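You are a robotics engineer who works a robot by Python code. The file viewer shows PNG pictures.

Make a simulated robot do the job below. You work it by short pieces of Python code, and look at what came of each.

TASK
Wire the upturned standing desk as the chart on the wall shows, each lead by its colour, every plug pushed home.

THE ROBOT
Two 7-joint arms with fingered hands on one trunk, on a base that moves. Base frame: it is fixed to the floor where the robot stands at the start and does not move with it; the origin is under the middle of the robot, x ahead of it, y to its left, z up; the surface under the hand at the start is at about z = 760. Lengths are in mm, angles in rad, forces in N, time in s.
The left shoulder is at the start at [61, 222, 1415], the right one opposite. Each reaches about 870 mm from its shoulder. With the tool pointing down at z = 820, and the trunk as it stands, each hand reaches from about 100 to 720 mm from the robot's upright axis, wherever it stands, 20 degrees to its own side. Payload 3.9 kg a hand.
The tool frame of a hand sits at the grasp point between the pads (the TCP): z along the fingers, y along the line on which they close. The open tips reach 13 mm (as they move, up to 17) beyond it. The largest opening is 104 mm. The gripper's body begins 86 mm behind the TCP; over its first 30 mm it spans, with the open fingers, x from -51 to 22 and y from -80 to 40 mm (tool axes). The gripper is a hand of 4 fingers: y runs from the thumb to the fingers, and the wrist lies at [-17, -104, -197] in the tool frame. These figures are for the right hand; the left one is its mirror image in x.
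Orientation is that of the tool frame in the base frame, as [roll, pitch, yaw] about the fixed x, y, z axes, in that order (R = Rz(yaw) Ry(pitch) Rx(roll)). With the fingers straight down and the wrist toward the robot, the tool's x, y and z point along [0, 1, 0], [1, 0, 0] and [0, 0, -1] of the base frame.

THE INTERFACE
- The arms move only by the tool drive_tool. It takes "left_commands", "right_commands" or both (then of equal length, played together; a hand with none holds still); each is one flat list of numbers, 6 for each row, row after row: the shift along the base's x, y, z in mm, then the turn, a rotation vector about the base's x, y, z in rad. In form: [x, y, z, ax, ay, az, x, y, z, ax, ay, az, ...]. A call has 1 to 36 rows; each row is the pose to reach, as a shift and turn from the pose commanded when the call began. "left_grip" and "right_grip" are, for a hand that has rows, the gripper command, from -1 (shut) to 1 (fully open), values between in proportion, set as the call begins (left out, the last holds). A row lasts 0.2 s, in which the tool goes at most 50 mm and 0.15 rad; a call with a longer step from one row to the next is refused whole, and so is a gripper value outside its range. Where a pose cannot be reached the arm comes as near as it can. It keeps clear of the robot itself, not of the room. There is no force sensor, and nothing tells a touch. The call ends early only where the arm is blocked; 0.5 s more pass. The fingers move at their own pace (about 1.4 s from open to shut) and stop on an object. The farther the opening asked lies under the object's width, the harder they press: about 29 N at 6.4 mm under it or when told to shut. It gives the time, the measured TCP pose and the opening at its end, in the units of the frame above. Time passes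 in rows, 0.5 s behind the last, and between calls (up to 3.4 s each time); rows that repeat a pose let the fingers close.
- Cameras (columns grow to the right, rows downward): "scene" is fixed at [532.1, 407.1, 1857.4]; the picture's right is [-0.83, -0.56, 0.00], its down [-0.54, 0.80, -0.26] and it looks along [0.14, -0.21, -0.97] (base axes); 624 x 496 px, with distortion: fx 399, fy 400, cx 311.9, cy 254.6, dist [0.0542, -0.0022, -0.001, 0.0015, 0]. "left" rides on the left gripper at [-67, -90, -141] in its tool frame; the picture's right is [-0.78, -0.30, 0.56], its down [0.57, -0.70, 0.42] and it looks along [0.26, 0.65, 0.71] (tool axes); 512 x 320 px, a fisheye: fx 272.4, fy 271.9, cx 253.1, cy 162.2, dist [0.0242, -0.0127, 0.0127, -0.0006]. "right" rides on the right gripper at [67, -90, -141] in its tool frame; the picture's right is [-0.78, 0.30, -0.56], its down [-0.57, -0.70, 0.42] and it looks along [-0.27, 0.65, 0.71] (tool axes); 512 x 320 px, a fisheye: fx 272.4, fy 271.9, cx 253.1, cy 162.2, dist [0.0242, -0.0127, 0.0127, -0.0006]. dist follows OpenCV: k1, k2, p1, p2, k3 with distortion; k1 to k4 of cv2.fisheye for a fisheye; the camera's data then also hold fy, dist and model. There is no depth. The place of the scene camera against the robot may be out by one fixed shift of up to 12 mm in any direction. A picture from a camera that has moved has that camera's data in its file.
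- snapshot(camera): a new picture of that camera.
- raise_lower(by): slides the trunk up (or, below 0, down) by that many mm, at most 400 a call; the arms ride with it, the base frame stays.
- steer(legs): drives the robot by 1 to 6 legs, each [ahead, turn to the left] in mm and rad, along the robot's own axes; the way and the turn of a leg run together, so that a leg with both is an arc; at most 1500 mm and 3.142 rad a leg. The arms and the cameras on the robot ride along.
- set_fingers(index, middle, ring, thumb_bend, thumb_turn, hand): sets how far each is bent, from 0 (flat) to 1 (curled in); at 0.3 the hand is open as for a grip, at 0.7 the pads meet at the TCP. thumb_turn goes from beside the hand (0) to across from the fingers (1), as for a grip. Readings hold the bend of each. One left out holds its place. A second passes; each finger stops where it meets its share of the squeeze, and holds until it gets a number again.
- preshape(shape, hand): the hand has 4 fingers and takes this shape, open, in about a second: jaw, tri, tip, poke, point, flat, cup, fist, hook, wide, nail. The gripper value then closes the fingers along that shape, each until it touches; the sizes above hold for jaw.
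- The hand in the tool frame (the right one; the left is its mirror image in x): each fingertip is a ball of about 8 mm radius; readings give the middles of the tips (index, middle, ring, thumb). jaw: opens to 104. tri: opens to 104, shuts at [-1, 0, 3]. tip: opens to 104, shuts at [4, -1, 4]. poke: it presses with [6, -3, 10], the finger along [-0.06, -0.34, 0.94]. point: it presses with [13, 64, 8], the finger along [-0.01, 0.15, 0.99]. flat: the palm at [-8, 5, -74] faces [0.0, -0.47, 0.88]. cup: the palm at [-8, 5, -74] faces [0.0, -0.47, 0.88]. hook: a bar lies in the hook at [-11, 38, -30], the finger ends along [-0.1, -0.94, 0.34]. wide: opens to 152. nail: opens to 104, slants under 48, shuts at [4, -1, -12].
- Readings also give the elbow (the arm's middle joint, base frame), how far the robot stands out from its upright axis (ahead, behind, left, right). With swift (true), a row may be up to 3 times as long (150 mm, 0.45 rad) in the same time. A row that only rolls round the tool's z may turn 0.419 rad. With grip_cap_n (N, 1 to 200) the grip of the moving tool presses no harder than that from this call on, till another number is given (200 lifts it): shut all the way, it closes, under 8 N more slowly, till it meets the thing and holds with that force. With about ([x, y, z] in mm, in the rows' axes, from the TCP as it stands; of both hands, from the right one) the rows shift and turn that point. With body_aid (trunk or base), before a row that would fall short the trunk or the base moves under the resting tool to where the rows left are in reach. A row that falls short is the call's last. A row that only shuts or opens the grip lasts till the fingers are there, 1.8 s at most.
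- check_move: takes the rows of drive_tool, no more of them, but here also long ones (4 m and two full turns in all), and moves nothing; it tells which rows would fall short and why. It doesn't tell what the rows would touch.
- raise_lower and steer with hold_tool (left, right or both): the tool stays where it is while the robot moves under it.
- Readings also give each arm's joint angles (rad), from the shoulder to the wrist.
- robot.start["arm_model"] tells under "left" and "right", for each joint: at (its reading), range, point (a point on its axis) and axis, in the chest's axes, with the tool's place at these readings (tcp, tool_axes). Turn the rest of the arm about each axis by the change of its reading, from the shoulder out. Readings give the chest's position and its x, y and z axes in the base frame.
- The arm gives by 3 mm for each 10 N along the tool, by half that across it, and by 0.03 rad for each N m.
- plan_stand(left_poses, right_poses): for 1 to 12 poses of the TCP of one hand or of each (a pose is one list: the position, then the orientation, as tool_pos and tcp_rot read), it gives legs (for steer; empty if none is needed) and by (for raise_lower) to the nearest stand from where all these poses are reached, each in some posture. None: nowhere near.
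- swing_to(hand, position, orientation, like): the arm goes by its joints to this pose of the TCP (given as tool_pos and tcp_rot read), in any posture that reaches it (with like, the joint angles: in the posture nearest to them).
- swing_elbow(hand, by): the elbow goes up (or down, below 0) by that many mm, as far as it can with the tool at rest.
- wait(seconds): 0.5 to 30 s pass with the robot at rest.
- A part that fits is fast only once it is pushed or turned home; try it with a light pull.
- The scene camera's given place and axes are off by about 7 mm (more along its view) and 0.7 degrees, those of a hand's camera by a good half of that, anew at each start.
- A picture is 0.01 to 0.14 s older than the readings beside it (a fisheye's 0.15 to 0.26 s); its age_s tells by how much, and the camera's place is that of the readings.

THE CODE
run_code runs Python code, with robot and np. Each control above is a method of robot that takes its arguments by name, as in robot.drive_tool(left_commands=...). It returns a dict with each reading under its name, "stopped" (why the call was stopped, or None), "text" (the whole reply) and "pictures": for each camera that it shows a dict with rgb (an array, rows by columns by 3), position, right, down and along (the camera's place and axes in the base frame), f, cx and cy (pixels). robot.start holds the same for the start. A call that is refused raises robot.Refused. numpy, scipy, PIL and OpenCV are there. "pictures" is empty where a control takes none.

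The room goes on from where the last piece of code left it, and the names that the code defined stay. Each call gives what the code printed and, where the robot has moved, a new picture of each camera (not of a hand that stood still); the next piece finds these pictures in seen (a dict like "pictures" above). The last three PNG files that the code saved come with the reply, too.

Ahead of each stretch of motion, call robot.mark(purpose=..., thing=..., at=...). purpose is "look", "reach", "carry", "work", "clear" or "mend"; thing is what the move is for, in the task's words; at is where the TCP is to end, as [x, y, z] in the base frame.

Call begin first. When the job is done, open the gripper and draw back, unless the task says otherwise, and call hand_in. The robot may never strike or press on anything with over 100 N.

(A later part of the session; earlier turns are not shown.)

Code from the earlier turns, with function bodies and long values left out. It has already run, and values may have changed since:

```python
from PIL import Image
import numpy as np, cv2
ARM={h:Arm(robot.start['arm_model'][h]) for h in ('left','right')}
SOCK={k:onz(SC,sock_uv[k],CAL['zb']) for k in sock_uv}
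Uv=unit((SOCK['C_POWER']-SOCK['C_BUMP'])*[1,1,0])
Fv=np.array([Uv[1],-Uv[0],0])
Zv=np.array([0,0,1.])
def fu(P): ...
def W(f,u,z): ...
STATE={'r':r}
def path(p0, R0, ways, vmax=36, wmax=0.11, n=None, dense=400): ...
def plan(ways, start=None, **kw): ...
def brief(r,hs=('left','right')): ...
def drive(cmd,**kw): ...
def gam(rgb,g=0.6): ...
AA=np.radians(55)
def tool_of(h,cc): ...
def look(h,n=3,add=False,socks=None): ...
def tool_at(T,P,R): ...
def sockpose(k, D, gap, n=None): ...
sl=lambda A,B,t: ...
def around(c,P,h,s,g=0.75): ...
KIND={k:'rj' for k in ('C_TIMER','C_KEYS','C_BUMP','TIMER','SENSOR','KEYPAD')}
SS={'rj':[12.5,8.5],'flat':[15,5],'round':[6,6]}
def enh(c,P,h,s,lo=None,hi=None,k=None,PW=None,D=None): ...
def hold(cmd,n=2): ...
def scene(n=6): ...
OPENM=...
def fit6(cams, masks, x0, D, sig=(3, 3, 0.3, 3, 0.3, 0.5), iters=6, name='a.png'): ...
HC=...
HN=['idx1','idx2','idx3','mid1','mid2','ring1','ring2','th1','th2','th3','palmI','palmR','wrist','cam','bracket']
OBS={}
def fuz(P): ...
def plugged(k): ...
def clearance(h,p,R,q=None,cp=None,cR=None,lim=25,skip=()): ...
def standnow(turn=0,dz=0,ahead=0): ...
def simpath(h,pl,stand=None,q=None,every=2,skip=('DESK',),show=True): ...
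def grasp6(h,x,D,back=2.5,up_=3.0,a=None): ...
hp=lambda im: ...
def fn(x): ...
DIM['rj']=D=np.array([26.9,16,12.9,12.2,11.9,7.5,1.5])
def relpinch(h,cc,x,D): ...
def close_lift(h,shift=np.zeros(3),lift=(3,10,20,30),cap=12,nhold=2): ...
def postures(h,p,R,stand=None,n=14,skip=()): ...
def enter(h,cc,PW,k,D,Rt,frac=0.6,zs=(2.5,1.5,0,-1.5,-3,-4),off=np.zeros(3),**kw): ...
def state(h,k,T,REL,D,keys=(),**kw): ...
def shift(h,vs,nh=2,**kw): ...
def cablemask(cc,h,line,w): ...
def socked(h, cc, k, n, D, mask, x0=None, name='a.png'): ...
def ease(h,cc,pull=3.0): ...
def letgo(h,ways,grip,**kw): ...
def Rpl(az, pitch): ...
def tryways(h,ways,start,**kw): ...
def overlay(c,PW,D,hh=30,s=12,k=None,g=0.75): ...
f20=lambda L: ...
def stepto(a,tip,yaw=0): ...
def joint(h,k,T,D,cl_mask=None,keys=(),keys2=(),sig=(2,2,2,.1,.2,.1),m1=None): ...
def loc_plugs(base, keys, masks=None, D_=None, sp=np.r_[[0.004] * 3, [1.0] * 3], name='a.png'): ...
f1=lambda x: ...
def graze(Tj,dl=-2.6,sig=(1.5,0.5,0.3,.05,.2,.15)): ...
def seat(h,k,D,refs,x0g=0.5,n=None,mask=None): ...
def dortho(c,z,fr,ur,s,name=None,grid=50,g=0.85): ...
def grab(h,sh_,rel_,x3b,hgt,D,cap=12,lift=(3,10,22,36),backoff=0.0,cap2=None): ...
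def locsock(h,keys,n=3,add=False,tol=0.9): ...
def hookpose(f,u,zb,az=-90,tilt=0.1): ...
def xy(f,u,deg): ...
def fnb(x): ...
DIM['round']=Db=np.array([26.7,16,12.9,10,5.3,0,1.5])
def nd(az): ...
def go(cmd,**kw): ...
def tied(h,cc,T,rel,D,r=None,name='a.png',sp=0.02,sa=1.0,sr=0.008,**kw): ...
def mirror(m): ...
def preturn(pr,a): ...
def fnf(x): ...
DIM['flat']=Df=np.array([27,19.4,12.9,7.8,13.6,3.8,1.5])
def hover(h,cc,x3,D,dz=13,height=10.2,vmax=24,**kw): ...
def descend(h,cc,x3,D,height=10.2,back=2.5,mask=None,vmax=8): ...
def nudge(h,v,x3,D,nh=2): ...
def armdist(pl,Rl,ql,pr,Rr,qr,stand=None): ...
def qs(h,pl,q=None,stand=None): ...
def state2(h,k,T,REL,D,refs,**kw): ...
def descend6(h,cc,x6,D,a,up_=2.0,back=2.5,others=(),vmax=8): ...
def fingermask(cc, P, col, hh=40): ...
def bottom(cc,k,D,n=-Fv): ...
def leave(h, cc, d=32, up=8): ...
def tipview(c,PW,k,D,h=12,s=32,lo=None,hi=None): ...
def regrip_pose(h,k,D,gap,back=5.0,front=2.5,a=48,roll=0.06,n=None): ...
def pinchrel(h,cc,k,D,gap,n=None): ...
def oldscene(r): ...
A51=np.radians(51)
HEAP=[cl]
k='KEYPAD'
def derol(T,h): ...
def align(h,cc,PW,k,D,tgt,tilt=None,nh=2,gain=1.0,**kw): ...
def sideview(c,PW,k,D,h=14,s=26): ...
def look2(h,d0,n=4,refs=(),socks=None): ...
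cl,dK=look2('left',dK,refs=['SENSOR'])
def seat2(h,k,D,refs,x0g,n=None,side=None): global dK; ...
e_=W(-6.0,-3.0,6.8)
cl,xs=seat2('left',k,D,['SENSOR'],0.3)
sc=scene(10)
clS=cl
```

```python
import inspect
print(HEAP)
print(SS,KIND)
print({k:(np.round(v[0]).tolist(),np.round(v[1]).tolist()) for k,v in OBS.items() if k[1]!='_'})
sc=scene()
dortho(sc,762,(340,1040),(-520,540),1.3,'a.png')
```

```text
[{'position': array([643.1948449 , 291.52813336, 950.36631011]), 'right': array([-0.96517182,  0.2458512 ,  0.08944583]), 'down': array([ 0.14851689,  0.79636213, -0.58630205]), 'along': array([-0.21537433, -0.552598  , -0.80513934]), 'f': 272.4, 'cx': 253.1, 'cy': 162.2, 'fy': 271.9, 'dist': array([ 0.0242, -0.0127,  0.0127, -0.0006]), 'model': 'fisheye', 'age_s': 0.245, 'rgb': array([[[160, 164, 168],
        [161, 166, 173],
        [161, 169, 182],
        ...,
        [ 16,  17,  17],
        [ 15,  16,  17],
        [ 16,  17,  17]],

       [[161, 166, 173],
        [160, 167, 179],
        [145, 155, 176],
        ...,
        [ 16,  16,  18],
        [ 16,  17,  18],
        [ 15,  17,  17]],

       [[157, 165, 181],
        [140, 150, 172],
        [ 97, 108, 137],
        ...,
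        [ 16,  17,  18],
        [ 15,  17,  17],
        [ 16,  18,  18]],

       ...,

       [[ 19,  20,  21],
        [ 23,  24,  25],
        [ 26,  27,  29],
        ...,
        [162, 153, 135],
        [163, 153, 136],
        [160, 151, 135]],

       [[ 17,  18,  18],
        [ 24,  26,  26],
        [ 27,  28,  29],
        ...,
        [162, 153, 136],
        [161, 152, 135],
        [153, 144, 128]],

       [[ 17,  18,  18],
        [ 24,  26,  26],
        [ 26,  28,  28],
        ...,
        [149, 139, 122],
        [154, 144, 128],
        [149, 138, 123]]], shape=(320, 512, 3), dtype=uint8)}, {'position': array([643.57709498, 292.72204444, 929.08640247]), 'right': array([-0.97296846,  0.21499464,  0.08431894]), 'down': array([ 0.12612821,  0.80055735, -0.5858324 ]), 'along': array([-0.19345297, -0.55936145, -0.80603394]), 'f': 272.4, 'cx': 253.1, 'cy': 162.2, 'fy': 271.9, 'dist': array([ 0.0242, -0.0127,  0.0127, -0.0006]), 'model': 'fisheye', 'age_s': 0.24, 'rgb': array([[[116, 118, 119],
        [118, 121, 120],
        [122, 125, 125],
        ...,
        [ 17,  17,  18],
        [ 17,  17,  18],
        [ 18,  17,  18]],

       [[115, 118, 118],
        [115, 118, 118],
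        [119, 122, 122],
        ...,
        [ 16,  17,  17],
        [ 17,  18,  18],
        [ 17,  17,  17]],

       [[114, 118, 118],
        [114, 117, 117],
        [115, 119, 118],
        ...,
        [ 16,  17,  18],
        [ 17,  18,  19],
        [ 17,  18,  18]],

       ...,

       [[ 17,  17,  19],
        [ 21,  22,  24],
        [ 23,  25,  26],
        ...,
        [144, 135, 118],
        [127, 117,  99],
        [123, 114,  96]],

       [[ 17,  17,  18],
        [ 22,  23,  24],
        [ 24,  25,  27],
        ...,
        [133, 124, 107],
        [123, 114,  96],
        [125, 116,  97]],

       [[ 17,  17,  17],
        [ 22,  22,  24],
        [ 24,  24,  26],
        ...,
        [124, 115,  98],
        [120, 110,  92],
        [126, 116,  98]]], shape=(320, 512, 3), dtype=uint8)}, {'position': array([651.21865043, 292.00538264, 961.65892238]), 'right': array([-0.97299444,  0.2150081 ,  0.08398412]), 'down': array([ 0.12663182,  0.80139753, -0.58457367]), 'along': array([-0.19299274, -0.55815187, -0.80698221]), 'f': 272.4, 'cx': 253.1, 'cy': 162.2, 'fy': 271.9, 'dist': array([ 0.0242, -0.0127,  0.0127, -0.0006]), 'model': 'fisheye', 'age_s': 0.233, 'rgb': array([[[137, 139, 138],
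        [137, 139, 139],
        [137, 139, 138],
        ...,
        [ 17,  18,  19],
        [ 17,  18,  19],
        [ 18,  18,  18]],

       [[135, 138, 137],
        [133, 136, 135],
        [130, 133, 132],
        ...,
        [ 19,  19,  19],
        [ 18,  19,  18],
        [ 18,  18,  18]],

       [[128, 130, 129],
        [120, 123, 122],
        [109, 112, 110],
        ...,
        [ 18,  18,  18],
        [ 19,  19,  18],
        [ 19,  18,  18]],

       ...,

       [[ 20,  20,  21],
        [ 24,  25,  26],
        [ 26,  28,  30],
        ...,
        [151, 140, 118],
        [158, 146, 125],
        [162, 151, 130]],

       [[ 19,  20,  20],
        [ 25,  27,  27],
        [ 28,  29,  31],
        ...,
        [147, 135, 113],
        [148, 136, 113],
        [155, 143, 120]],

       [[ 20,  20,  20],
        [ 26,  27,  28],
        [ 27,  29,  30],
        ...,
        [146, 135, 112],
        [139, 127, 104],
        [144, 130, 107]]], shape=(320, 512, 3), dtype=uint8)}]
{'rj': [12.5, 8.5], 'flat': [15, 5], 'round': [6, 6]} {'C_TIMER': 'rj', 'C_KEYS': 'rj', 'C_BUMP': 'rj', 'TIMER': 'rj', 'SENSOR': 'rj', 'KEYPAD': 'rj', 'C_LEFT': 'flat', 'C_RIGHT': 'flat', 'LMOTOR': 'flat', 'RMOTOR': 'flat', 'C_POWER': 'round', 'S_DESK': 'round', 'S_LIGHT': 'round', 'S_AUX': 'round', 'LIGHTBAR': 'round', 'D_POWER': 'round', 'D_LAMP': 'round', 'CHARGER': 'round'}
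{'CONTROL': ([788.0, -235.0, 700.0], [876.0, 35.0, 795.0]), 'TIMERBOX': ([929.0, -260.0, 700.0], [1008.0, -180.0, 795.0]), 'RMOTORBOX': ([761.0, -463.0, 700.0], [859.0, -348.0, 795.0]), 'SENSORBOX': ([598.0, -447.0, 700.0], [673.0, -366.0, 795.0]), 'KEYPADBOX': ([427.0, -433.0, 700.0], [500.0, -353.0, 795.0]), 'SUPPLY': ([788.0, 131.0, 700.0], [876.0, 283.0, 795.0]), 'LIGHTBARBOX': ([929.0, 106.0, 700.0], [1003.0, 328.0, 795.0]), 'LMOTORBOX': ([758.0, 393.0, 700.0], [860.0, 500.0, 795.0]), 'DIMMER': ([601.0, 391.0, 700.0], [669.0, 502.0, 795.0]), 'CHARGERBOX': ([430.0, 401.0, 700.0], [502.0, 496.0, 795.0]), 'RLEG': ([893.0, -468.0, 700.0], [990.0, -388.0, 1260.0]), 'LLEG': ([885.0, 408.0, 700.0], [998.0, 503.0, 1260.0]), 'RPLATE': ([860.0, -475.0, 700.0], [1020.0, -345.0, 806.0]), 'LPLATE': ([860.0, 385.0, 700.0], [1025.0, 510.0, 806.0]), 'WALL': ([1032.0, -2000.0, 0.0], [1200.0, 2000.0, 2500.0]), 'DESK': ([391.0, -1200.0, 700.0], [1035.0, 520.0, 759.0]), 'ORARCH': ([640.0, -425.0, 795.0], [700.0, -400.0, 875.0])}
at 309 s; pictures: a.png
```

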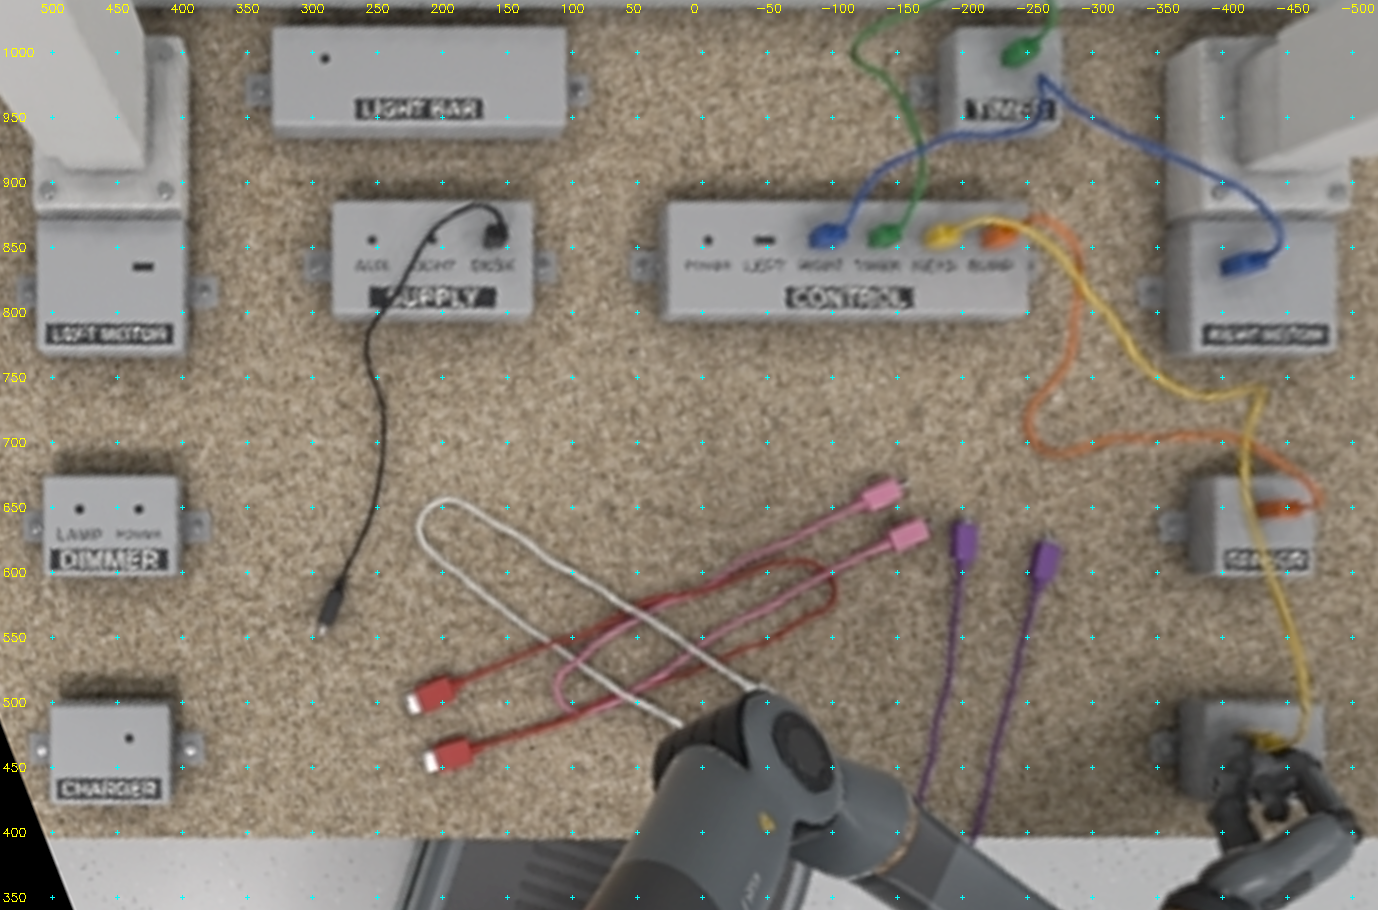

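```python
cr=look('right');Image.fromarray(enh(cr,SOCK['KEYPAD']+Zv*10,20,20)).save('b.png')
Image.fromarray(cr['rgb']).resize((1024,640),Image.BICUBIC).save('a.png')
brief(STATE['r']);print(fuz(STATE['cmd'][0]), AA, A51)
```

```text
(x, y, yaw, D, dz=0, pitch=0, roll=0)
right matches 150 med 0.08 d [-0.0016  0.001  -0.0016  0.4839  1.0371 -0.319 ]
t 308.9 stopped None chest [187.9, 20.5, 1179.2] base [189.0, 19.2, -0.08]
left [548.1, -275.4, 813.7] [ 470.3 -393.8] [2.578, -0.745, 0.848] open 2.6 q [0.784, -0.133, -1.778, 1.342, -0.578, -1.41, 1.054] elbow [456.7, 131.0, 969.4] tips [-7.8, 12.2, 5.7] [6.0, -8.9, 1.8]
right [527.4, -538.3, 937.6] [ 389.8 -644.9] [3.123, 0.009, 2.151] open 26.2 q [0.796, 2.197, -1.309, 1.85, 2.759, -0.763, -1.346] elbow [192.1, -458.3, 1319.0] tips [7.9, 19.8, 3.8] [0.0, -22.1, 2.4]
[ 474.14430067 -388.15052379  816.69268702] 0.9599310885968813 0.8901179185171081
at 309 s; pictures: b.png, a.png
```

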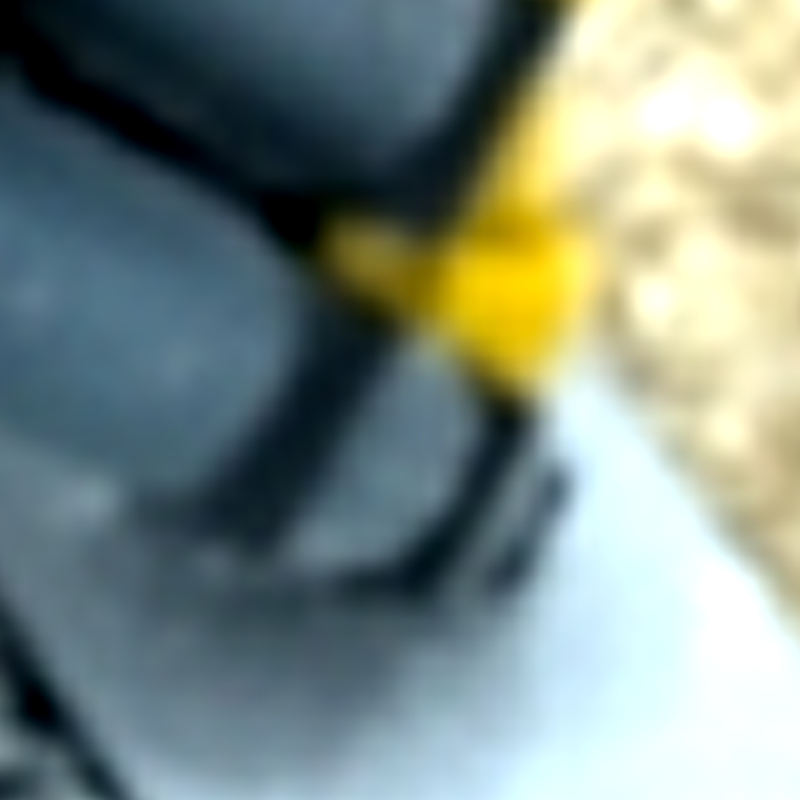

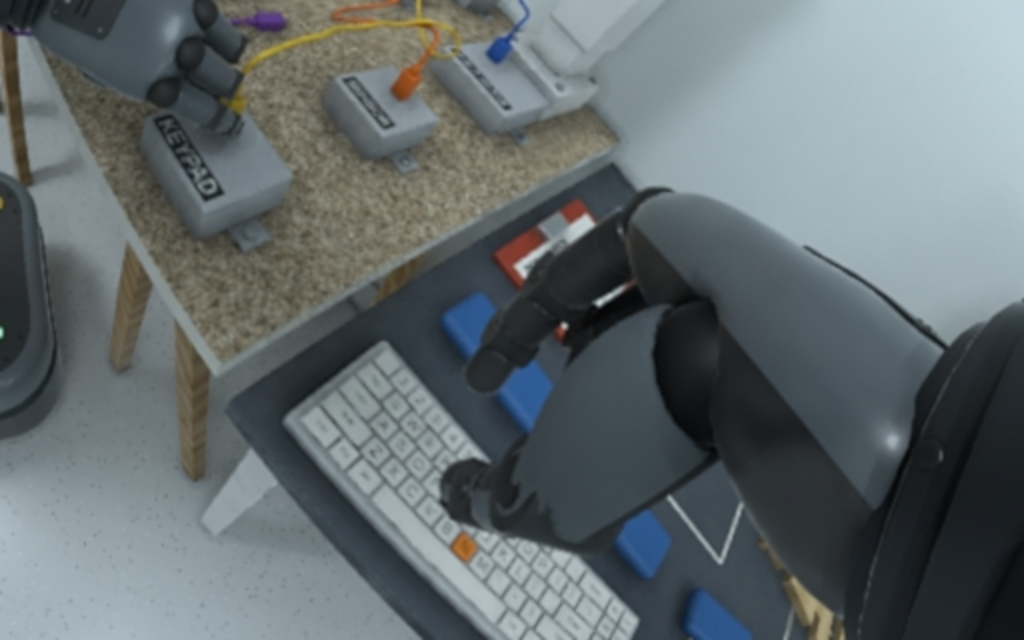

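```python
print(STATE['r']['text'][:1800])
Image.fromarray(gam(sc['rgb'],0.7)).resize((1248,992),Image.BICUBIC).save('a.png')
print([ (h,np.round(ARM[h].lo,2),np.round(ARM[h].hi,2)) for h in ARM] if hasattr(ARM['left'],'lo') else vars(ARM['left']).keys())
print(HN,HC)
```

```text
time: 308.9
left_tool_pos: [548.1, -275.4, 813.7]
left_tcp_rot: [2.578, -0.745, 0.848]
left_opening: 2.6
left_shape: tip
left_bend: [0.64, 1.0, 1.0, 0.68, 1.0]
left_fingertips: [[-7.8, 12.2, 5.7], [11.2, -3.4, -57.9], [29.8, -3.9, -63.5], [6.0, -8.9, 1.8]]
left_joint angles: [0.784, -0.133, -1.778, 1.342, -0.578, -1.41, 1.054]
left_elbow: [456.7, 131.0, 969.4]
right_tool_pos: [527.4, -538.3, 937.6]
right_tcp_rot: [3.123, 0.009, 2.151]
right_opening: 26.2
right_shape: tip
right_bend: [0.61, 0.93, 0.95, 0.6, 1.0]
right_fingertips: [[7.9, 19.8, 3.8], [-11.1, -3.9, -45.9], [-29.8, -7.2, -53.9], [0.0, -22.1, 2.4]]
right_joint angles: [0.796, 2.197, -1.309, 1.85, 2.759, -0.763, -1.346]
right_elbow: [192.1, -458.3, 1319.0]
left joints allow a turn about the tool's z of: [1.92, -0.175]
trunk travel left (down, up): [-633.0, 307.0]
robot x, y, heading: [189.0, 19.2, -0.08]
stands out: [441.0, 239.0, 295.0, 665.0]
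chest position: [187.9, 20.5, 1179.2]
chest axes: [[0.9964, -0.0853, -0.0003], [0.0853, 0.9964, 0.0012], [0.0002, -0.0012, 1.0]]
dict_keys(['q0', 'rng', 'pt', 'ax', 'p', 'R'])
['idx1', 'idx2', 'idx3', 'mid1', 'mid2', 'ring1', 'ring2', 'th1', 'th2', 'th3', 'palmI', 'palmR', 'wrist', 'cam', 'bracket'] [((7.5, 15, 3.7), (9, 27, -10), 8.5), ((9, 27, -10), (12, 36, -35), 9.5), ((12, 36, -35), (14, 30, -78), 11), ((-11, 32, -28), (-10, 30, -78), 10), ((-11, 32, -28), (-11, 12, -28), 9.5), ((-34, 30, -34), (-34, 28, -78), 10), ((-34, 30, -34), (-33, 8, -35), 9.5), ((0.3, -15.7, 3), (0, -25, -17), 9), ((0, -25, -17), (0, -33, -51), 12), ((0, -33, -51), (0, -40, -100), 22), ((8, 22, -86), (-5, -50, -130), 20), ((-33, 22, -86), (-28, -50, -130), 20), ((-17, -65, -145), (-17, -104, -197), 46), ((67, -90, -141), (70, -96, -150), 24), ((67, -90, -141), (0, -71, -153), 12)]
at 309 s; pictures: a.png
```

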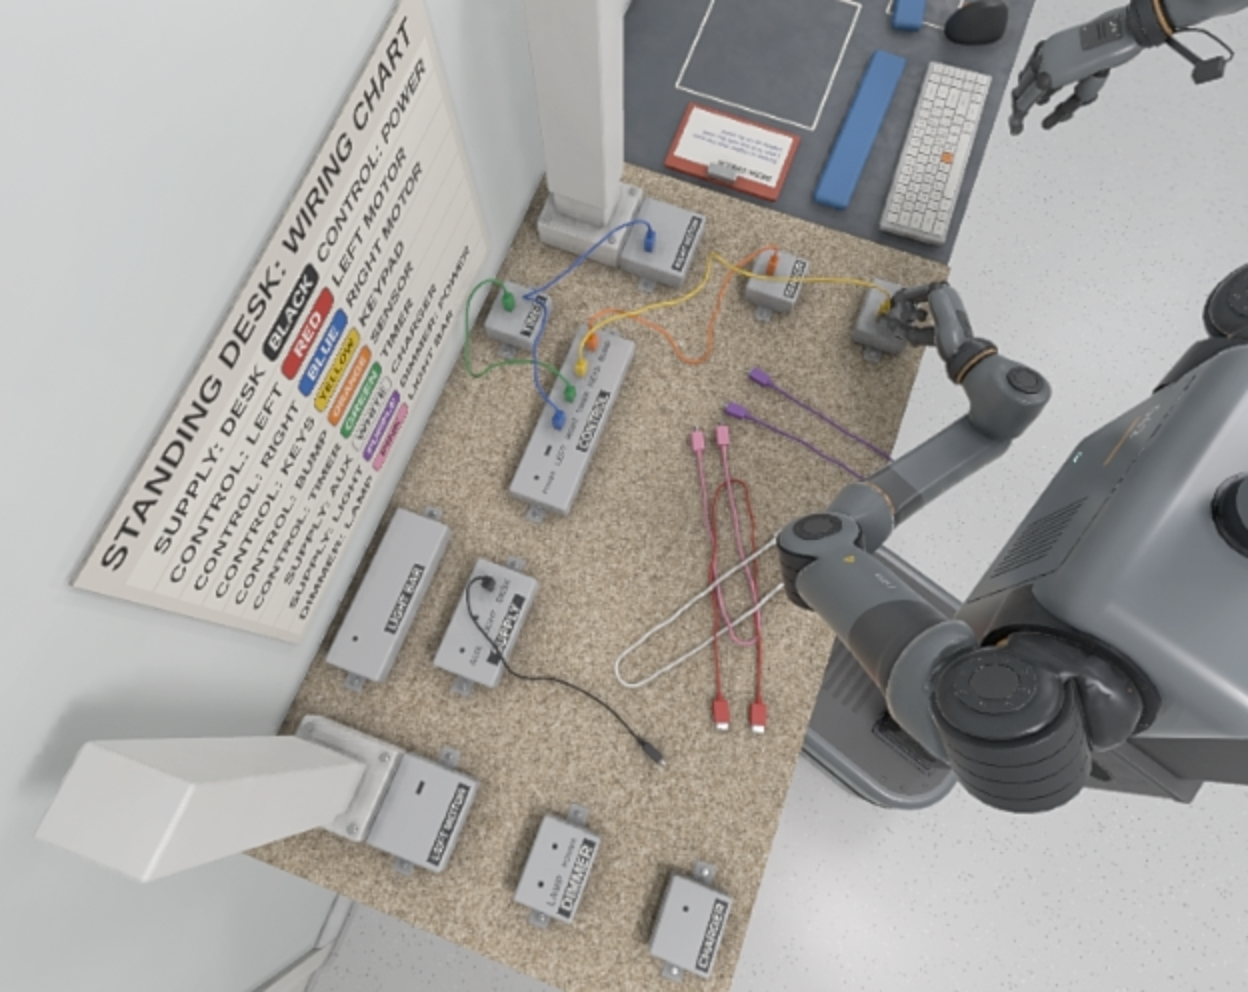

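```python
print({h:np.round(ARM[h].rng,2).tolist() for h in ARM})
def pickpose(h,f,u,az,Dd=None,back=4):
    Dd=Db if Dd is None else Dd
    return grasp6(h,np.r_[xy(f,u,az),0,0,0],Dd,back=back,up_=9.6-Dd[2]/2,a=A51)
def inspose(h,k,T,Dd,gap=8,az=180):
    return tool_at(T,*sockpose(k,Dd,gap,nd(az)))
def seq(h,poses,turn,q0=None,dz=0,ahead=0):
    st=standnow(turn,dz,ahead);q=np.array(STATE['r'][h+'_joint angles']) if q0 is None else q0
    p,R=ARM[h].fk(q)[:2];cur=(st[0]+st[1]@p,st[1]@R)
    for nm,pr in poses:
        pl=path(*cur,[(pr[0]+Zv*60,pr[1]),pr[:2]],vmax=45,wmax=0.14);worst=0
        for p,R in pl:
            q,e=ARM[h].ik(st[1].T@(p-st[0]),st[1].T@R,q,it=8,null=0.02);worst=max(worst,e)
        cur=pr[:2];mg=np.minimum(q-ARM[h].rng[:,0],ARM[h].rng[:,1]-q)
        el=fuz(st[0]+st[1]@ARM[h].fk(q,True)[2][3])
        print('  ',nm,np.round(q,2),'e',round(e),round(worst),'margin',round(mg.min(),2),mg.argmin(),'elb',np.round(el),clearance(h,*cur,q,*st,lim=8,skip=('DESK',)))
    return q
Tr=pickpose('right',572,286,160)[2];Tl=pickpose('left',500,-46,-120)[2]
Rseq=[('KL',pickpose('right',572,286,160)),('C_POWER',inspose('right','C_POWER',Tr,Db)),('RF',pickpose('right',507,206,113,Df)),('C_LEFT',inspose('right','C_LEFT',Tr,Df)),('W2',pickpose('right',454,-27,-122)),('S_AUX',inspose('right','S_AUX',Tr,Db)),('RN',pickpose('right',460,191,106,Df)),('LMOTOR',inspose('right','LMOTOR',Tr,Df))]
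Lseq=[('W1',pickpose('left',500,-46,-120)),('CHARGER',inspose('left','CHARGER',Tl,Db,az=230)),('pk1',pickpose('left',660,-138,-66)),('D_LAMP',inspose('left','D_LAMP',Tl,Db,az=220))]
for hd in (0.4,0.6,0.8):
    print('heading desk+',hd);seq('right',Rseq,hd+0.311);seq('left',Lseq,hd+0.311)
```

```text
{'left': [[-1.15, 2.97], [-0.4, 2.57], [-2.57, 2.57], [0.03, 2.51], [-2.86, 2.86], [-2.01, 2.01], [-3.0, 3.0]], 'right': [[-1.15, 2.97], [-0.4, 2.57], [-2.57, 2.57], [0.03, 2.51], [-2.86, 2.86], [-2.01, 2.01], [-3.0, 3.0]]}
heading desk+ 0.4
   KL [ 0.77  0.5  -1.21  1.61  1.13 -0.66  0.71] e 0 0 margin 0.9 3 elb [ 577. -196. 1003.] {}
   C_POWER [ 0.22  1.02 -0.79  1.81 -0.38 -0.36  0.45] e 0 0 margin 0.7 3 elb [ 497. -387. 1019.] {}
   RF [-0.26  0.21 -0.93  2.02 -0.33 -0.93  1.39] e 0 0 margin 0.5 3 elb [ 294. -258.  897.] {}
   C_LEFT [ 0.04  0.98 -0.58  1.86 -0.2  -0.3   0.15] e 0 0 margin 0.65 3 elb [ 458. -401. 1004.] {'P_C_RIGHT': ('th1', 8)}
   W2 [ 0.72  0.92 -1.26  2.05  1.77 -1.37 -0.61] e 0 98 margin 0.46 3 elb [ 583. -307. 1051.] {}
   S_AUX [ 0.74  0.41 -1.1   1.29 -0.33 -0.62  0.44] e 0 0 margin 0.81 1 elb [ 566. -177.  990.] {}
   RN [-0.38  0.25 -1.06  2.04 -0.62 -0.93  1.65] e 0 0 margin 0.47 3 elb [ 260. -279.  908.] {}
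   LMOTOR [ 1.24 -0.29 -2.1   0.13  0.24 -0.31  1.08] e 14 14 margin 0.1 3 elb [ 490.   27. 1056.] {}
   W1 [ 0.29  0.54 -1.21  2.09  0.57 -0.86  0.87] e 0 0 margin 0.43 3 elb [212. 358. 932.] {}
   CHARGER [-0.65  1.06 -0.2   2.12 -1.03 -0.18  0.89] e 0 84 margin 0.39 3 elb [ -35.  387. 1063.] {}
   pk1 [ 0.12 -0.2  -1.18  1.39 -0.53 -1.02  1.86] e 0 0 margin 0.2 1 elb [239. 146. 905.] {}
   D_LAMP [ 0.1   1.08 -0.64  1.78 -0.18 -0.14  0.21] e 0 0 margin 0.73 3 elb [ 117.  454. 1030.] {}
heading desk+ 0.6
   KL [ 0.65  0.77 -1.17  1.8   1.01 -0.57  0.89] e 0 0 margin 0.71 3 elb [ 615. -199. 1016.] {}
   C_POWER [-0.08  1.25 -0.58  1.87 -0.71 -0.36  0.93] e 0 0 margin 0.64 3 elb [ 528. -387. 1070.] {}
   RF [-0.33  0.37 -0.86  2.12 -0.41 -0.92  1.61] e 0 0 margin 0.4 3 elb [ 346. -281.  911.] {}
   C_LEFT [-0.33  1.07 -0.29  1.9  -0.53 -0.22  0.54] e 0 0 margin 0.61 3 elb [ 469. -401. 1035.] {'P_C_RIGHT': ('th1', 8)}
   W2 [ 0.29  1.05 -0.89  2.19  1.65 -1.44 -0.58] e 0 203 margin 0.32 3 elb [ 575. -314. 1030.] {}
   S_AUX [ 0.5   0.58 -0.86  1.5  -0.36 -0.68  0.34] e 0 0 margin 0.98 1 elb [ 575. -182.  968.] {}
   RN [-0.55  0.26 -0.93  2.11 -0.72 -0.89  1.72] e 0 0 margin 0.4 3 elb [ 272. -284.  928.] {}
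   LMOTOR [ 0.96  0.16 -1.16  0.79 -0.34 -0.63  0.65] e 0 0 margin 0.57 1 elb [ 570.   -9. 1021.] {}
   W1 [ 0.35  0.34 -1.25  1.96  0.68 -0.94  0.69] e 0 0 margin 0.55 3 elb [179. 319. 919.] {}
   CHARGER [-0.3   0.99 -0.51  2.15 -0.37 -0.28  0.12] e 0 0 margin 0.37 3 elb [ -50.  366. 1012.] {}
   pk1 [ 0.17 -0.31 -1.3   1.25 -0.46 -0.96  1.82] e 0 17 margin 0.09 1 elb [226. 130. 917.] {}
   D_LAMP [ 0.47  0.95 -0.96  1.68 -0.03 -0.16  0.09] e 0 0 margin 0.84 3 elb [ 115.  450. 1025.] {}
heading desk+ 0.8
   KL [ 0.5   1.03 -1.11  1.95  0.87 -0.46  1.09] e 0 0 margin 0.56 3 elb [ 648. -192. 1043.] {}
   C_POWER [ 0.21  1.79 -1.19  1.94 -1.05 -0.67  1.79] e 0 0 margin 0.57 3 elb [ 619. -313. 1218.] {}
   RF [-0.24  0.76 -0.95  2.22 -0.5  -0.98  2.15] e 0 0 margin 0.3 3 elb [ 487. -295.  957.] {}
   C_LEFT [-0.7   0.98  0.06  1.9  -0.93 -0.12  0.95] e 0 0 margin 0.45 0 elb [ 465. -387. 1056.] {'P_C_RIGHT': ('th1', 8)}
   W2 [-0.1   1.16 -0.58  2.3   1.62 -1.39 -0.6 ] e 0 245 margin 0.22 3 elb [ 582. -309. 1046.] {}
   S_AUX [ 0.23  0.7  -0.61  1.67 -0.38 -0.71  0.3 ] e 0 0 margin 0.84 3 elb [ 579. -184.  958.] {}
   RN [-0.7   0.28 -0.82  2.18 -0.82 -0.85  1.85] e 0 0 margin 0.33 3 elb [ 296. -290.  952.] {}
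   LMOTOR [ 0.74  0.44 -0.97  1.12 -0.36 -0.76  0.56] e 0 0 margin 0.84 1 elb [604. -22. 996.] {}
   W1 [ 0.4   0.17 -1.3   1.83  0.77 -1.01  0.55] e 0 0 margin 0.57 1 elb [156. 281. 915.] {}
   CHARGER [ 0.02  0.89 -0.75  2.09 -0.08 -0.36 -0.19] e 0 0 margin 0.42 3 elb [-54. 351. 982.] {}
   pk1 [ 0.32 -0.37 -1.51  1.13 -0.29 -0.93  1.89] e 21 79 margin 0.03 1 elb [225. 140. 932.] {}
   D_LAMP [ 0.76  0.75 -1.22  1.49 -0.02 -0.1   0.15] e 0 0 margin 1.02 3 elb [ 117.  438. 1032.] {}
at 309 s; pictures: none, as the robot has not moved
```

```python
sc=scene(10)
x0=np.r_[xy(572,286,160),1.55,0,np.pi/2]
xKL=fit6([sc],[None],x0,Db,sig=(4,4,0.3,0.3,0.05,0.05))
print(fu(xKL[:2]),np.degrees(xKL[2]-0.231))
x1=fit6([sc],[None],np.r_[xy(572,286,160),0,0,0],Db,sig=(4,4,0.3,0.3,0.05,0.05),name=None)
pK,RK,TK=grasp6('left',xKL,Db,back=4,up_=3.0,a=A51)
p2,R2,w1=leave('left',clS)
print(np.round(fuz(p2)),np.round(fuz(w1[0])),np.round(fuz(pK)))
ways=[w1,(W(450,-330,900),sl(R2,RK,0.08)),(W(520,0,900),sl(R2,RK,0.55)),(pK+Zv*70-Uv*40,sl(R2,RK,0.95)),(pK+Zv*22,RK)]
pl=path(p2,R2,ways,vmax=44,wmax=0.13);print(len(pl))
qK=simpath('left',pl,every=3)
Image.fromarray(around(sc,np.r_[xKL[:2],765],16,24)).save('b.png')
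```

```text
fit [491.93 408.96   3.     1.57   0.03   1.57] sd [0.5  0.27 0.02 0.3  0.04 0.05] rms [9.96]
[572.6 285.2] 158.71434593676065
fit [491.88 409.03   3.01   0.02   0.03   0.  ] sd [0.48 0.31 0.02 0.3  0.04 0.05] rms [10.44]
[ 469. -394.  813.] [ 444. -390.  841.] [581. 282. 770.]
20
0 [ 454. -392.  826.] [ 0.73 -0.15 -1.75  1.37 -0.63 -1.43  0.99] e 0 elb [461.  27. 959.] {'KEYPADBOX': ('th1', 13), 'P_KEYPAD': ('idx1', 5), 'Q_KEYPAD': ('idx1', 10)}
3 [ 453. -315.  900.] [ 0.64  0.11 -1.61  1.94 -0.54 -1.52  0.7 ] e 0 elb [488.  98. 945.] {}
6 [ 478. -190.  900.] [ 0.47  0.61 -1.46  2.46 -0.28 -1.37  0.57] e 0 elb [499. 247. 959.] {}
9 [505. -65. 900.] [ 0.14  1.62 -0.92  2.48  0.29 -0.74  0.54] e 355 elb [ 446.  431. 1175.] {}
12 [534.  59. 896.] [-0.35  2.37 -0.37  2.48  0.25  0.25  1.01] e 66 elb [ 450.  350. 1364.] {}
15 [565. 179. 868.] [-0.7   2.41 -0.26  2.06  0.03  0.81  1.16] e 0 elb [ 485.  337. 1345.] {}
18 [582. 273. 806.] [-1.12  2.54 -0.01  1.57  0.15  1.16  1.02] e 151 elb [ 533.  308. 1306.] {}
19 [581. 282. 792.] [-1.12  2.54 -0.01  1.54  0.17  1.18  0.98] e 197 elb [ 533.  308. 1306.] {}
at 309 s; pictures: a.png, b.png
```

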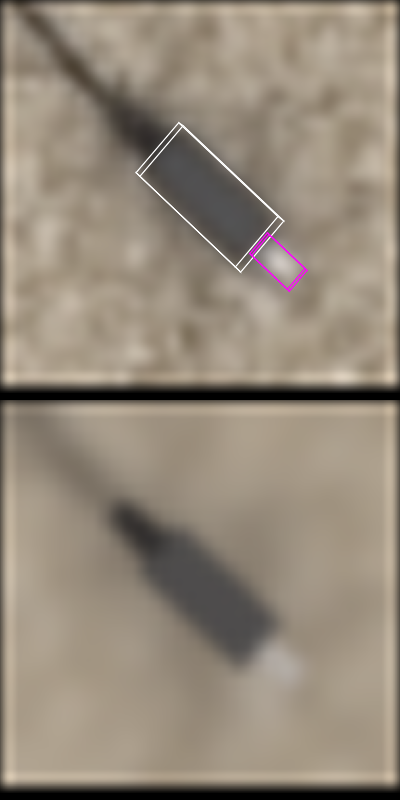

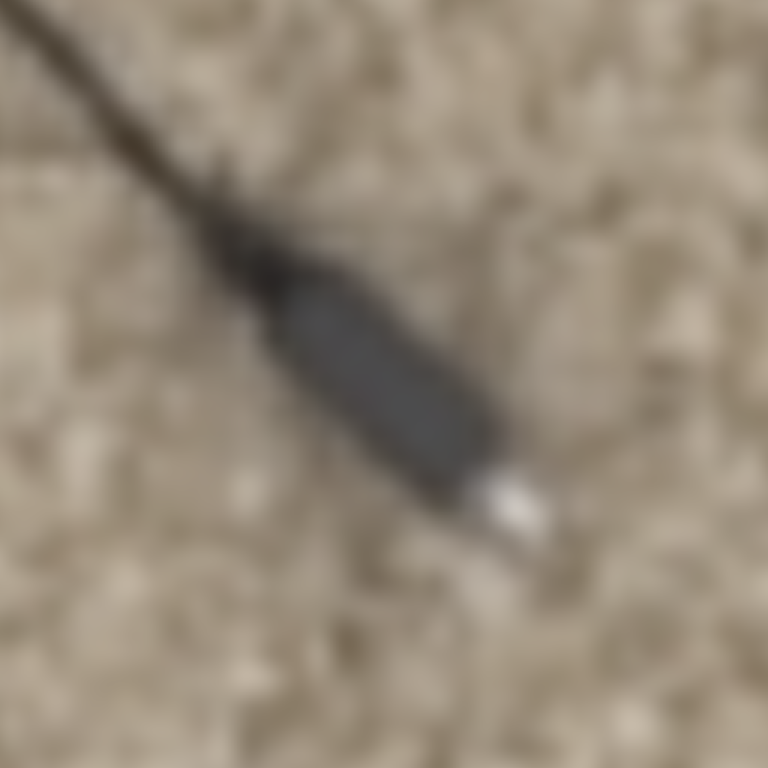

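```python
postures('left',pK,RK)
for nm,ways in {
 'A':[w1,(W(450,-350,905),sl(R2,RK,0.15)),(W(560,-150,905),sl(R2,RK,0.6)),(W(610,80,890),sl(R2,RK,0.9)),(pK+Zv*60-Uv*30,RK),(pK+Zv*22,RK)],
 'B':[w1,(W(460,-350,905),sl(R2,RK,0.1)),(W(620,-150,905),sl(R2,RK,0.4)),(W(660,80,890),sl(R2,RK,0.75)),(pK+Zv*60-Uv*30+Fv*15,RK),(pK+Zv*22,RK)],
 'C':[w1,(W(440,-350,905),sl(R2,RK,0.25)),(W(500,-150,890),sl(R2,RK,0.8)),(W(560,80,860),sl(R2,RK,1)),(pK+Zv*50-Uv*30,RK),(pK+Zv*22,RK)]}.items():
    print(nm,tryways('left',ways,(p2,R2),vmax=44,wmax=0.13))
    simpath('left',path(p2,R2,ways,vmax=44,wmax=0.13),every=3)
```

```text
[-0.17, 1.01, -0.03, 1.7, 1.68, -1.85, -1.04] [390.0, 403.0, 1023.0] {'DESK': ('th1', 2)}
[-0.11, 1.24, -0.25, 1.69, 1.89, -1.64, -1.09] [415.0, 423.0, 1078.0] {'DESK': ('th1', 2)}
[-0.04, 1.34, -0.39, 1.69, 1.98, -1.56, -1.12] [429.0, 427.0, 1103.0] {'DESK': ('th1', 2)}
[-0.02, 1.37, -0.43, 1.69, 2.01, -1.53, -1.13] [434.0, 427.0, 1110.0] {'DESK': ('th1', 2)}
[1.2, -0.01, 2.14, 1.73, 1.58, 1.92, 0.28] [577.0, 52.0, 1060.0] {'DESK': ('th1', 2)}
[0.15, 1.44, -0.83, 1.35, -0.99, 1.47, 1.61] [453.0, 422.0, 1124.0] {'DESK': ('th1', 2)}
[0.16, 1.44, -0.85, 1.35, -0.98, 1.46, 1.61] [454.0, 421.0, 1125.0] {'DESK': ('th1', 2)}
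[0.45, 1.53, -1.28, 1.39, -0.8, 1.35, 1.53] [477.0, 414.0, 1158.0] {'DESK': ('th1', 2)}
[1.11, 1.53, -2.17, 1.43, -0.5, 1.21, 1.35] [519.0, 387.0, 1203.0] {'DESK': ('th1', 2)}
[1.13, 1.53, -2.21, 1.44, -0.48, 1.2, 1.35] [521.0, 385.0, 1205.0] {'DESK': ('th1', 2)}
A (22, 'every row is in reach')
0 [ 454. -392.  825.] [ 0.72 -0.15 -1.75  1.37 -0.63 -1.43  0.99] e 0 elb [460.  27. 959.] {'KEYPADBOX': ('th1', 13), 'P_KEYPAD': ('idx1', 5), 'Q_KEYPAD': ('idx1', 10)}
3 [ 454. -337.  905.] [ 0.65  0.07 -1.51  1.93 -0.37 -1.47  0.64] e 0 elb [487.  84. 948.] {}
6 [ 518. -238.  905.] [ 0.54  0.48 -1.17  2.32  0.21 -1.34  0.4 ] e 0 elb [512. 204. 957.] {}
9 [ 567. -120.  905.] [ 0.42  0.87 -0.71  2.42  1.05 -1.25  0.09] e 0 elb [ 512.  315. 1010.] {}
12 [595.   7. 897.] [ 0.25  1.15 -0.38  2.29  1.69 -1.32 -0.31] e 0 elb [ 480.  385. 1066.] {}
15 [609. 134. 880.] [ 0.1   1.32 -0.25  2.04  2.01 -1.51 -0.65] e 0 elb [ 455.  415. 1104.] {}
18 [581. 251. 831.] [-0.11  1.42 -0.22  1.86  2.07 -1.58 -0.97] e 0 elb [ 424.  435. 1128.] {}
20 [581. 282. 792.] [-0.09  1.37 -0.3   1.74  2.01 -1.58 -1.09] e 0 elb [ 424.  431. 1113.] {}
B (23, 'every row is in reach')
0 [ 454. -392.  825.] [ 0.72 -0.15 -1.75  1.36 -0.63 -1.43  0.99] e 0 elb [460.  27. 959.] {'KEYPADBOX': ('th1', 12), 'P_KEYPAD': ('idx1', 5), 'Q_KEYPAD': ('idx1', 10)}
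3 [ 471. -332.  905.] [ 0.67  0.1  -1.54  1.91 -0.45 -1.47  0.67] e 0 elb [494.  91. 951.] {}
6 [ 559. -243.  905.] [ 0.59  0.53 -1.27  2.25 -0.06 -1.25  0.5 ] e 0 elb [527. 212. 971.] {}
9 [ 623. -137.  905.] [ 0.53  1.   -0.96  2.41  0.57 -0.99  0.28] e 0 elb [ 529.  328. 1045.] {}
12 [647. -13. 899.] [ 0.5   1.45 -0.73  2.37  1.53 -0.81 -0.24] e 0 elb [ 499.  400. 1155.] {}
15 [659. 111. 885.] [ 0.42  1.56 -0.62  2.05  2.12 -1.14 -0.77] e 0 elb [ 481.  413. 1180.] {}
18 [612. 221. 848.] [ 0.27  1.62 -0.64  1.88  2.25 -1.37 -1.02] e 0 elb [ 462.  423. 1186.] {}
21 [581. 282. 792.] [ 0.17  1.56 -0.7   1.73  2.2  -1.42 -1.18] e 0 elb [ 455.  426. 1162.] {}
C (24, 'every row is in reach')
0 [ 455. -392.  827.] [ 0.73 -0.15 -1.75  1.37 -0.63 -1.43  0.99] e 0 elb [461.  27. 959.] {'KEYPADBOX': ('th1', 14), 'P_KEYPAD': ('idx1', 5), 'Q_KEYPAD': ('idx1', 10)}
3 [ 438. -361.  901.] [ 0.66 -0.02 -1.52  1.84 -0.36 -1.47  0.66] e 0 elb [475.  61. 949.] {}
6 [ 455. -299.  903.] [ 0.56  0.2  -1.28  2.15  0.09 -1.44  0.46] e 0 elb [488. 127. 939.] {}
9 [ 484. -206.  895.] [ 0.44  0.47 -0.94  2.34  0.73 -1.43  0.25] e 0 elb [495. 215. 947.] {}
12 [516. -92. 884.] [ 0.31  0.76 -0.59  2.34  1.34 -1.46 -0.02] e 0 elb [485. 304. 978.] {}
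15 [549.  34. 867.] [ 0.15  1.02 -0.35  2.22  1.75 -1.54 -0.34] e 0 elb [ 459.  375. 1027.] {}
18 [573. 160. 847.] [-0.02  1.24 -0.22  2.02  1.95 -1.61 -0.69] e 0 elb [ 433.  417. 1080.] {}
21 [582. 271. 805.] [-0.13  1.33 -0.21  1.78  1.98 -1.63 -1.03] e 0 elb [ 417.  431. 1104.] {}
22 [581. 282. 792.] [-0.12  1.33 -0.25  1.74  1.97 -1.62 -1.07] e 0 elb [ 418.  430. 1101.] {}
at 309 s; pictures: scene
```

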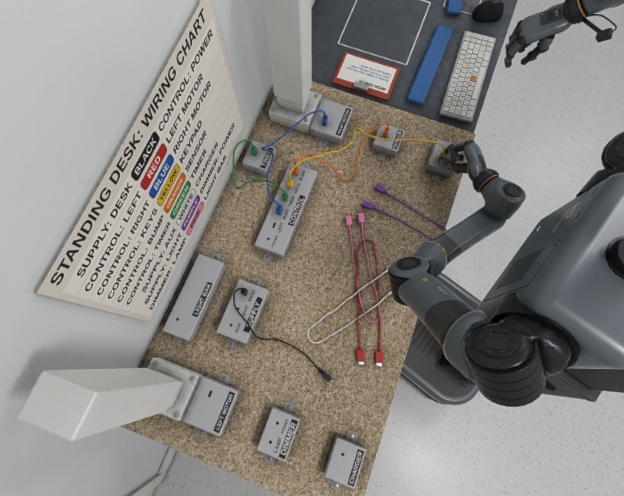

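```python
robot.mark(purpose='clear',thing='yellow plug in KEYPAD',at=[float(v) for v in w1[0]])
s0=-Uv*1.5
rows=[np.r_[s0*0.5,0,0,0],np.r_[s0,0,0,0],np.r_[s0,0,0,0]]+[np.r_[s0+(w1[0]-p2)*f_,0,0,0] for f_ in (0.25,0.65,1.0,1.0)]
r=drive({'left_commands':[float(v) for q in rows for v in q]},left_grip=-0.56)
cr=look('right');cl,dK=look2('left',dK,refs=['SENSOR'])
cr2=loc_plugs(cr,['SENSOR','RMOTOR'],OPENM['right'],sp=np.r_[[0.002]*3,[0.4]*3])
xs=socked('right',cr2,'KEYPAD',-Fv,D,OPENM['right'],name=None);xs=socked('left',cl,'KEYPAD',-Fv,D,OPENM['left'],name=None);print(bottom(cl,'KEYPAD',D))
Image.fromarray(np.hstack([around(cr,SOCK['KEYPAD']+Zv*10,18,20),around(cr,SOCK['SENSOR']+Zv*10,18,20)])).save('a.png')
Image.fromarray(around(cl,SOCK['KEYPAD']+Zv*10,30,14)).save('b.png')
```

```text
t 311.6 stopped None chest [188.2, 21.4, 1179.4] base [189.0, 19.2, -0.08]
left [522.2, -276.9, 845.5] [ 444.7 -389.3] [2.579, -0.748, 0.848] open 24.9 q [0.773, -0.157, -1.761, 1.428, -0.576, -1.496, 0.972] elbow [448.8, 127.9, 966.1] tips [-7.8, 19.2, 4.1] [-0.2, -20.2, 1.1]
right matches 154 med 0.08 d [-0.0013  0.0009 -0.002   0.4332  1.2074 -0.5779]
left matches 11 med 0.14 d [-0.0012  0.002  -0.0028  1.461  -0.2329 -0.4511]
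SENSOR [0.28 0.33] 7.1
RMOTOR [-0.3  -0.52] 8.9
[-0.0002 -0.0002  0.0005 -0.0388 -0.0314 -0.0381]
gap 1.19 rest [ 0.012 -0.006  0.002 -0.016  0.007] rms 8.9
gap 0.37 rest [ 0.28   0.352 -0.009  0.02   0.03 ] rms 9.7
[1.4, 1.2, 1.2, 1.1]
at 312 s; pictures: scene, left, a.png, b.png
```

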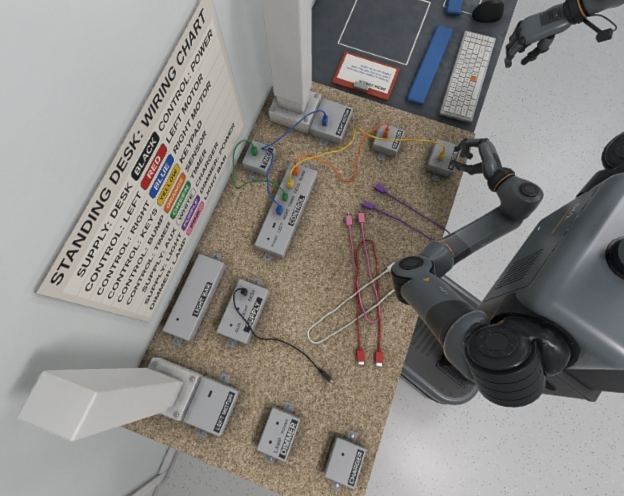

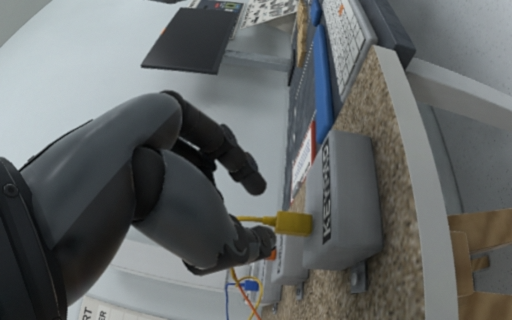

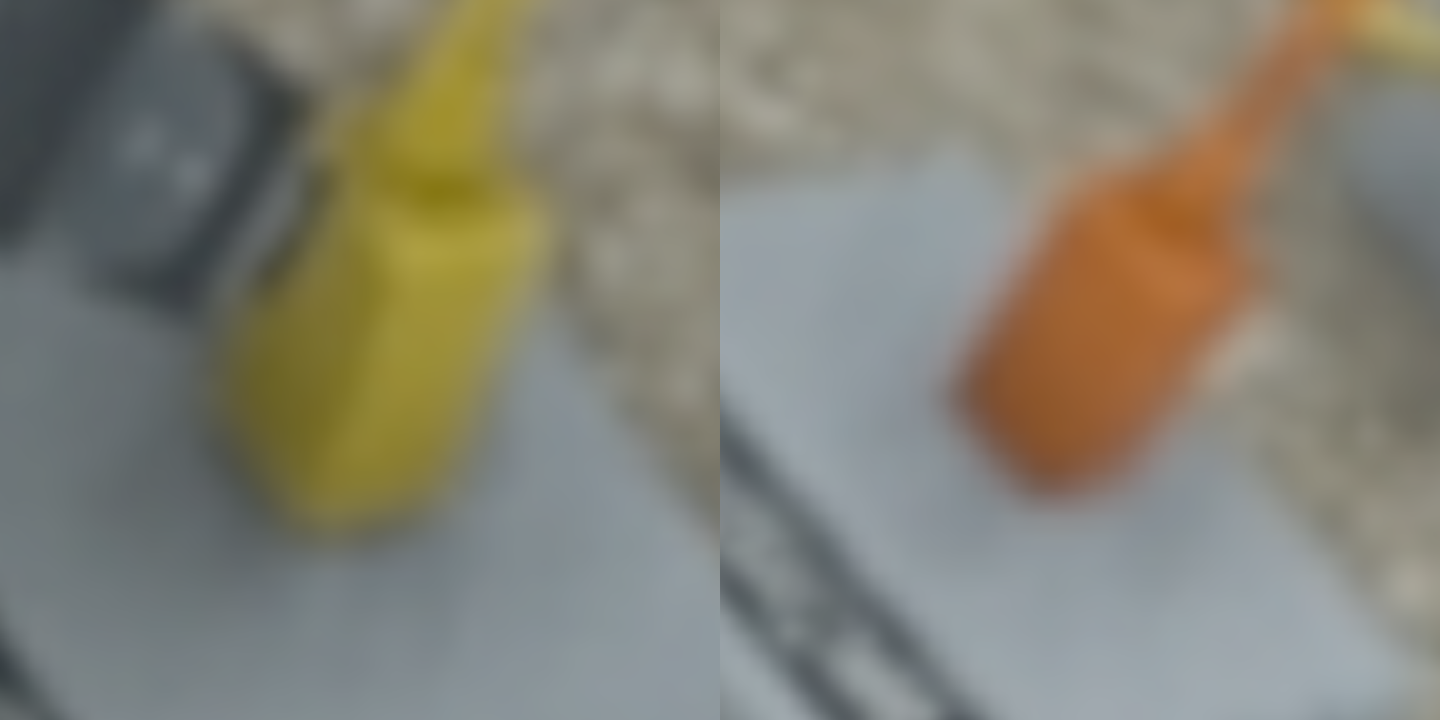

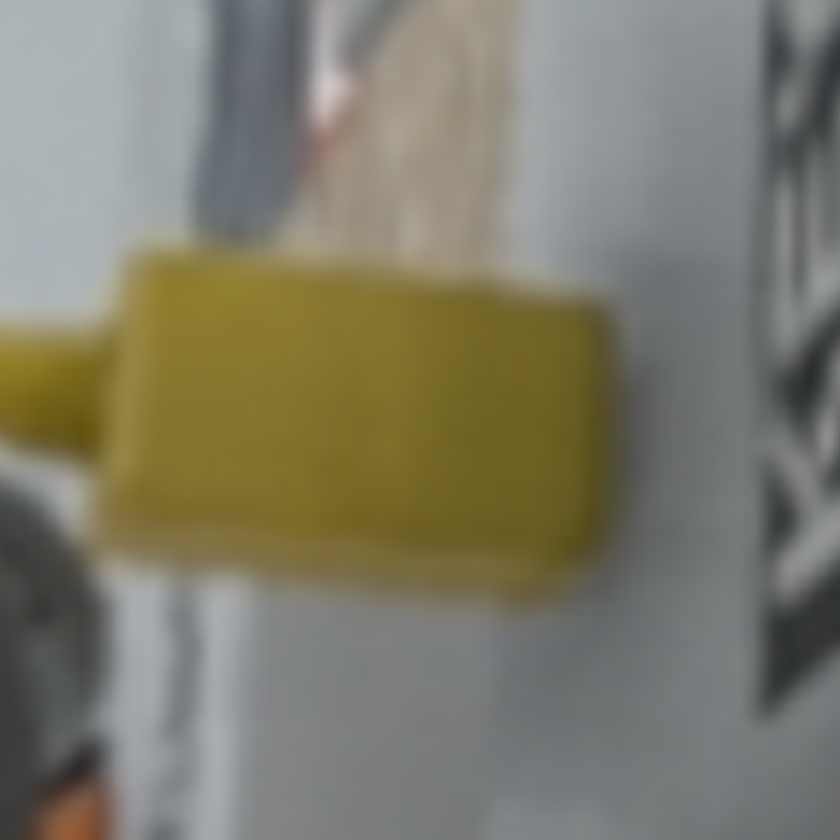

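```python
robot.mark(purpose='reach',thing='loose plug of the black lead',at=[float(v) for v in pK])
st=tool_of('left',cl)
ways=[(W(440,-355,900),sl(R2,RK,0.13)),(W(560,-150,905),sl(R2,RK,0.6)),(W(610,80,890),sl(R2,RK,0.9)),(pK+Zv*60-Uv*30,RK),(pK+Zv*20,RK)]
r=go(hold(plan({'left':ways},start={'left':st},vmax=44,wmax=0.13),1))
cl=look('left')
xKL=fit6([cl],[OPENM['left']],xKL,Db,sig=(2,2,0.2,0.3,0.04,0.05))
print(fu(xKL[:2]),np.degrees(xKL[2]-0.231));relpinch('left',cl,xKL,Db)
Image.fromarray(around(cl,np.r_[xKL[:2],765],40,10)).save('b.png')
```

```text
t 316.3 stopped None chest [187.1, 22.0, 1174.9] base [189.0, 19.2, -0.08]
left [502.2, 408.6, 788.9] [582.5 282.5] [-2.986, 0.632, 0.15] open 24.9 q [0.084, 1.52, -0.581, 1.737, 2.149, -1.457, -1.154] elbow [338.5, 520.0, 1145.6] tips [-7.8, 19.2, 4.1] [-0.2, -20.2, 1.1]
left matches 368 med 0.09 d [ 0.0011  0.0021 -0.0025 -0.6817  2.6304 -2.2532]
fit [492.47 408.99   3.01   1.48   0.06   1.6 ] sd [0.1  0.14 0.01 0.25 0.01 0.02] rms [8.53]
[573.2 285.1] 159.31020004992334
pinch rel plug [-5.65 21.82  2.86] height 29.98 ball line [ 0.01  -0.028 -1.   ]
at 316 s; pictures: scene, left, a.png, b.png
```

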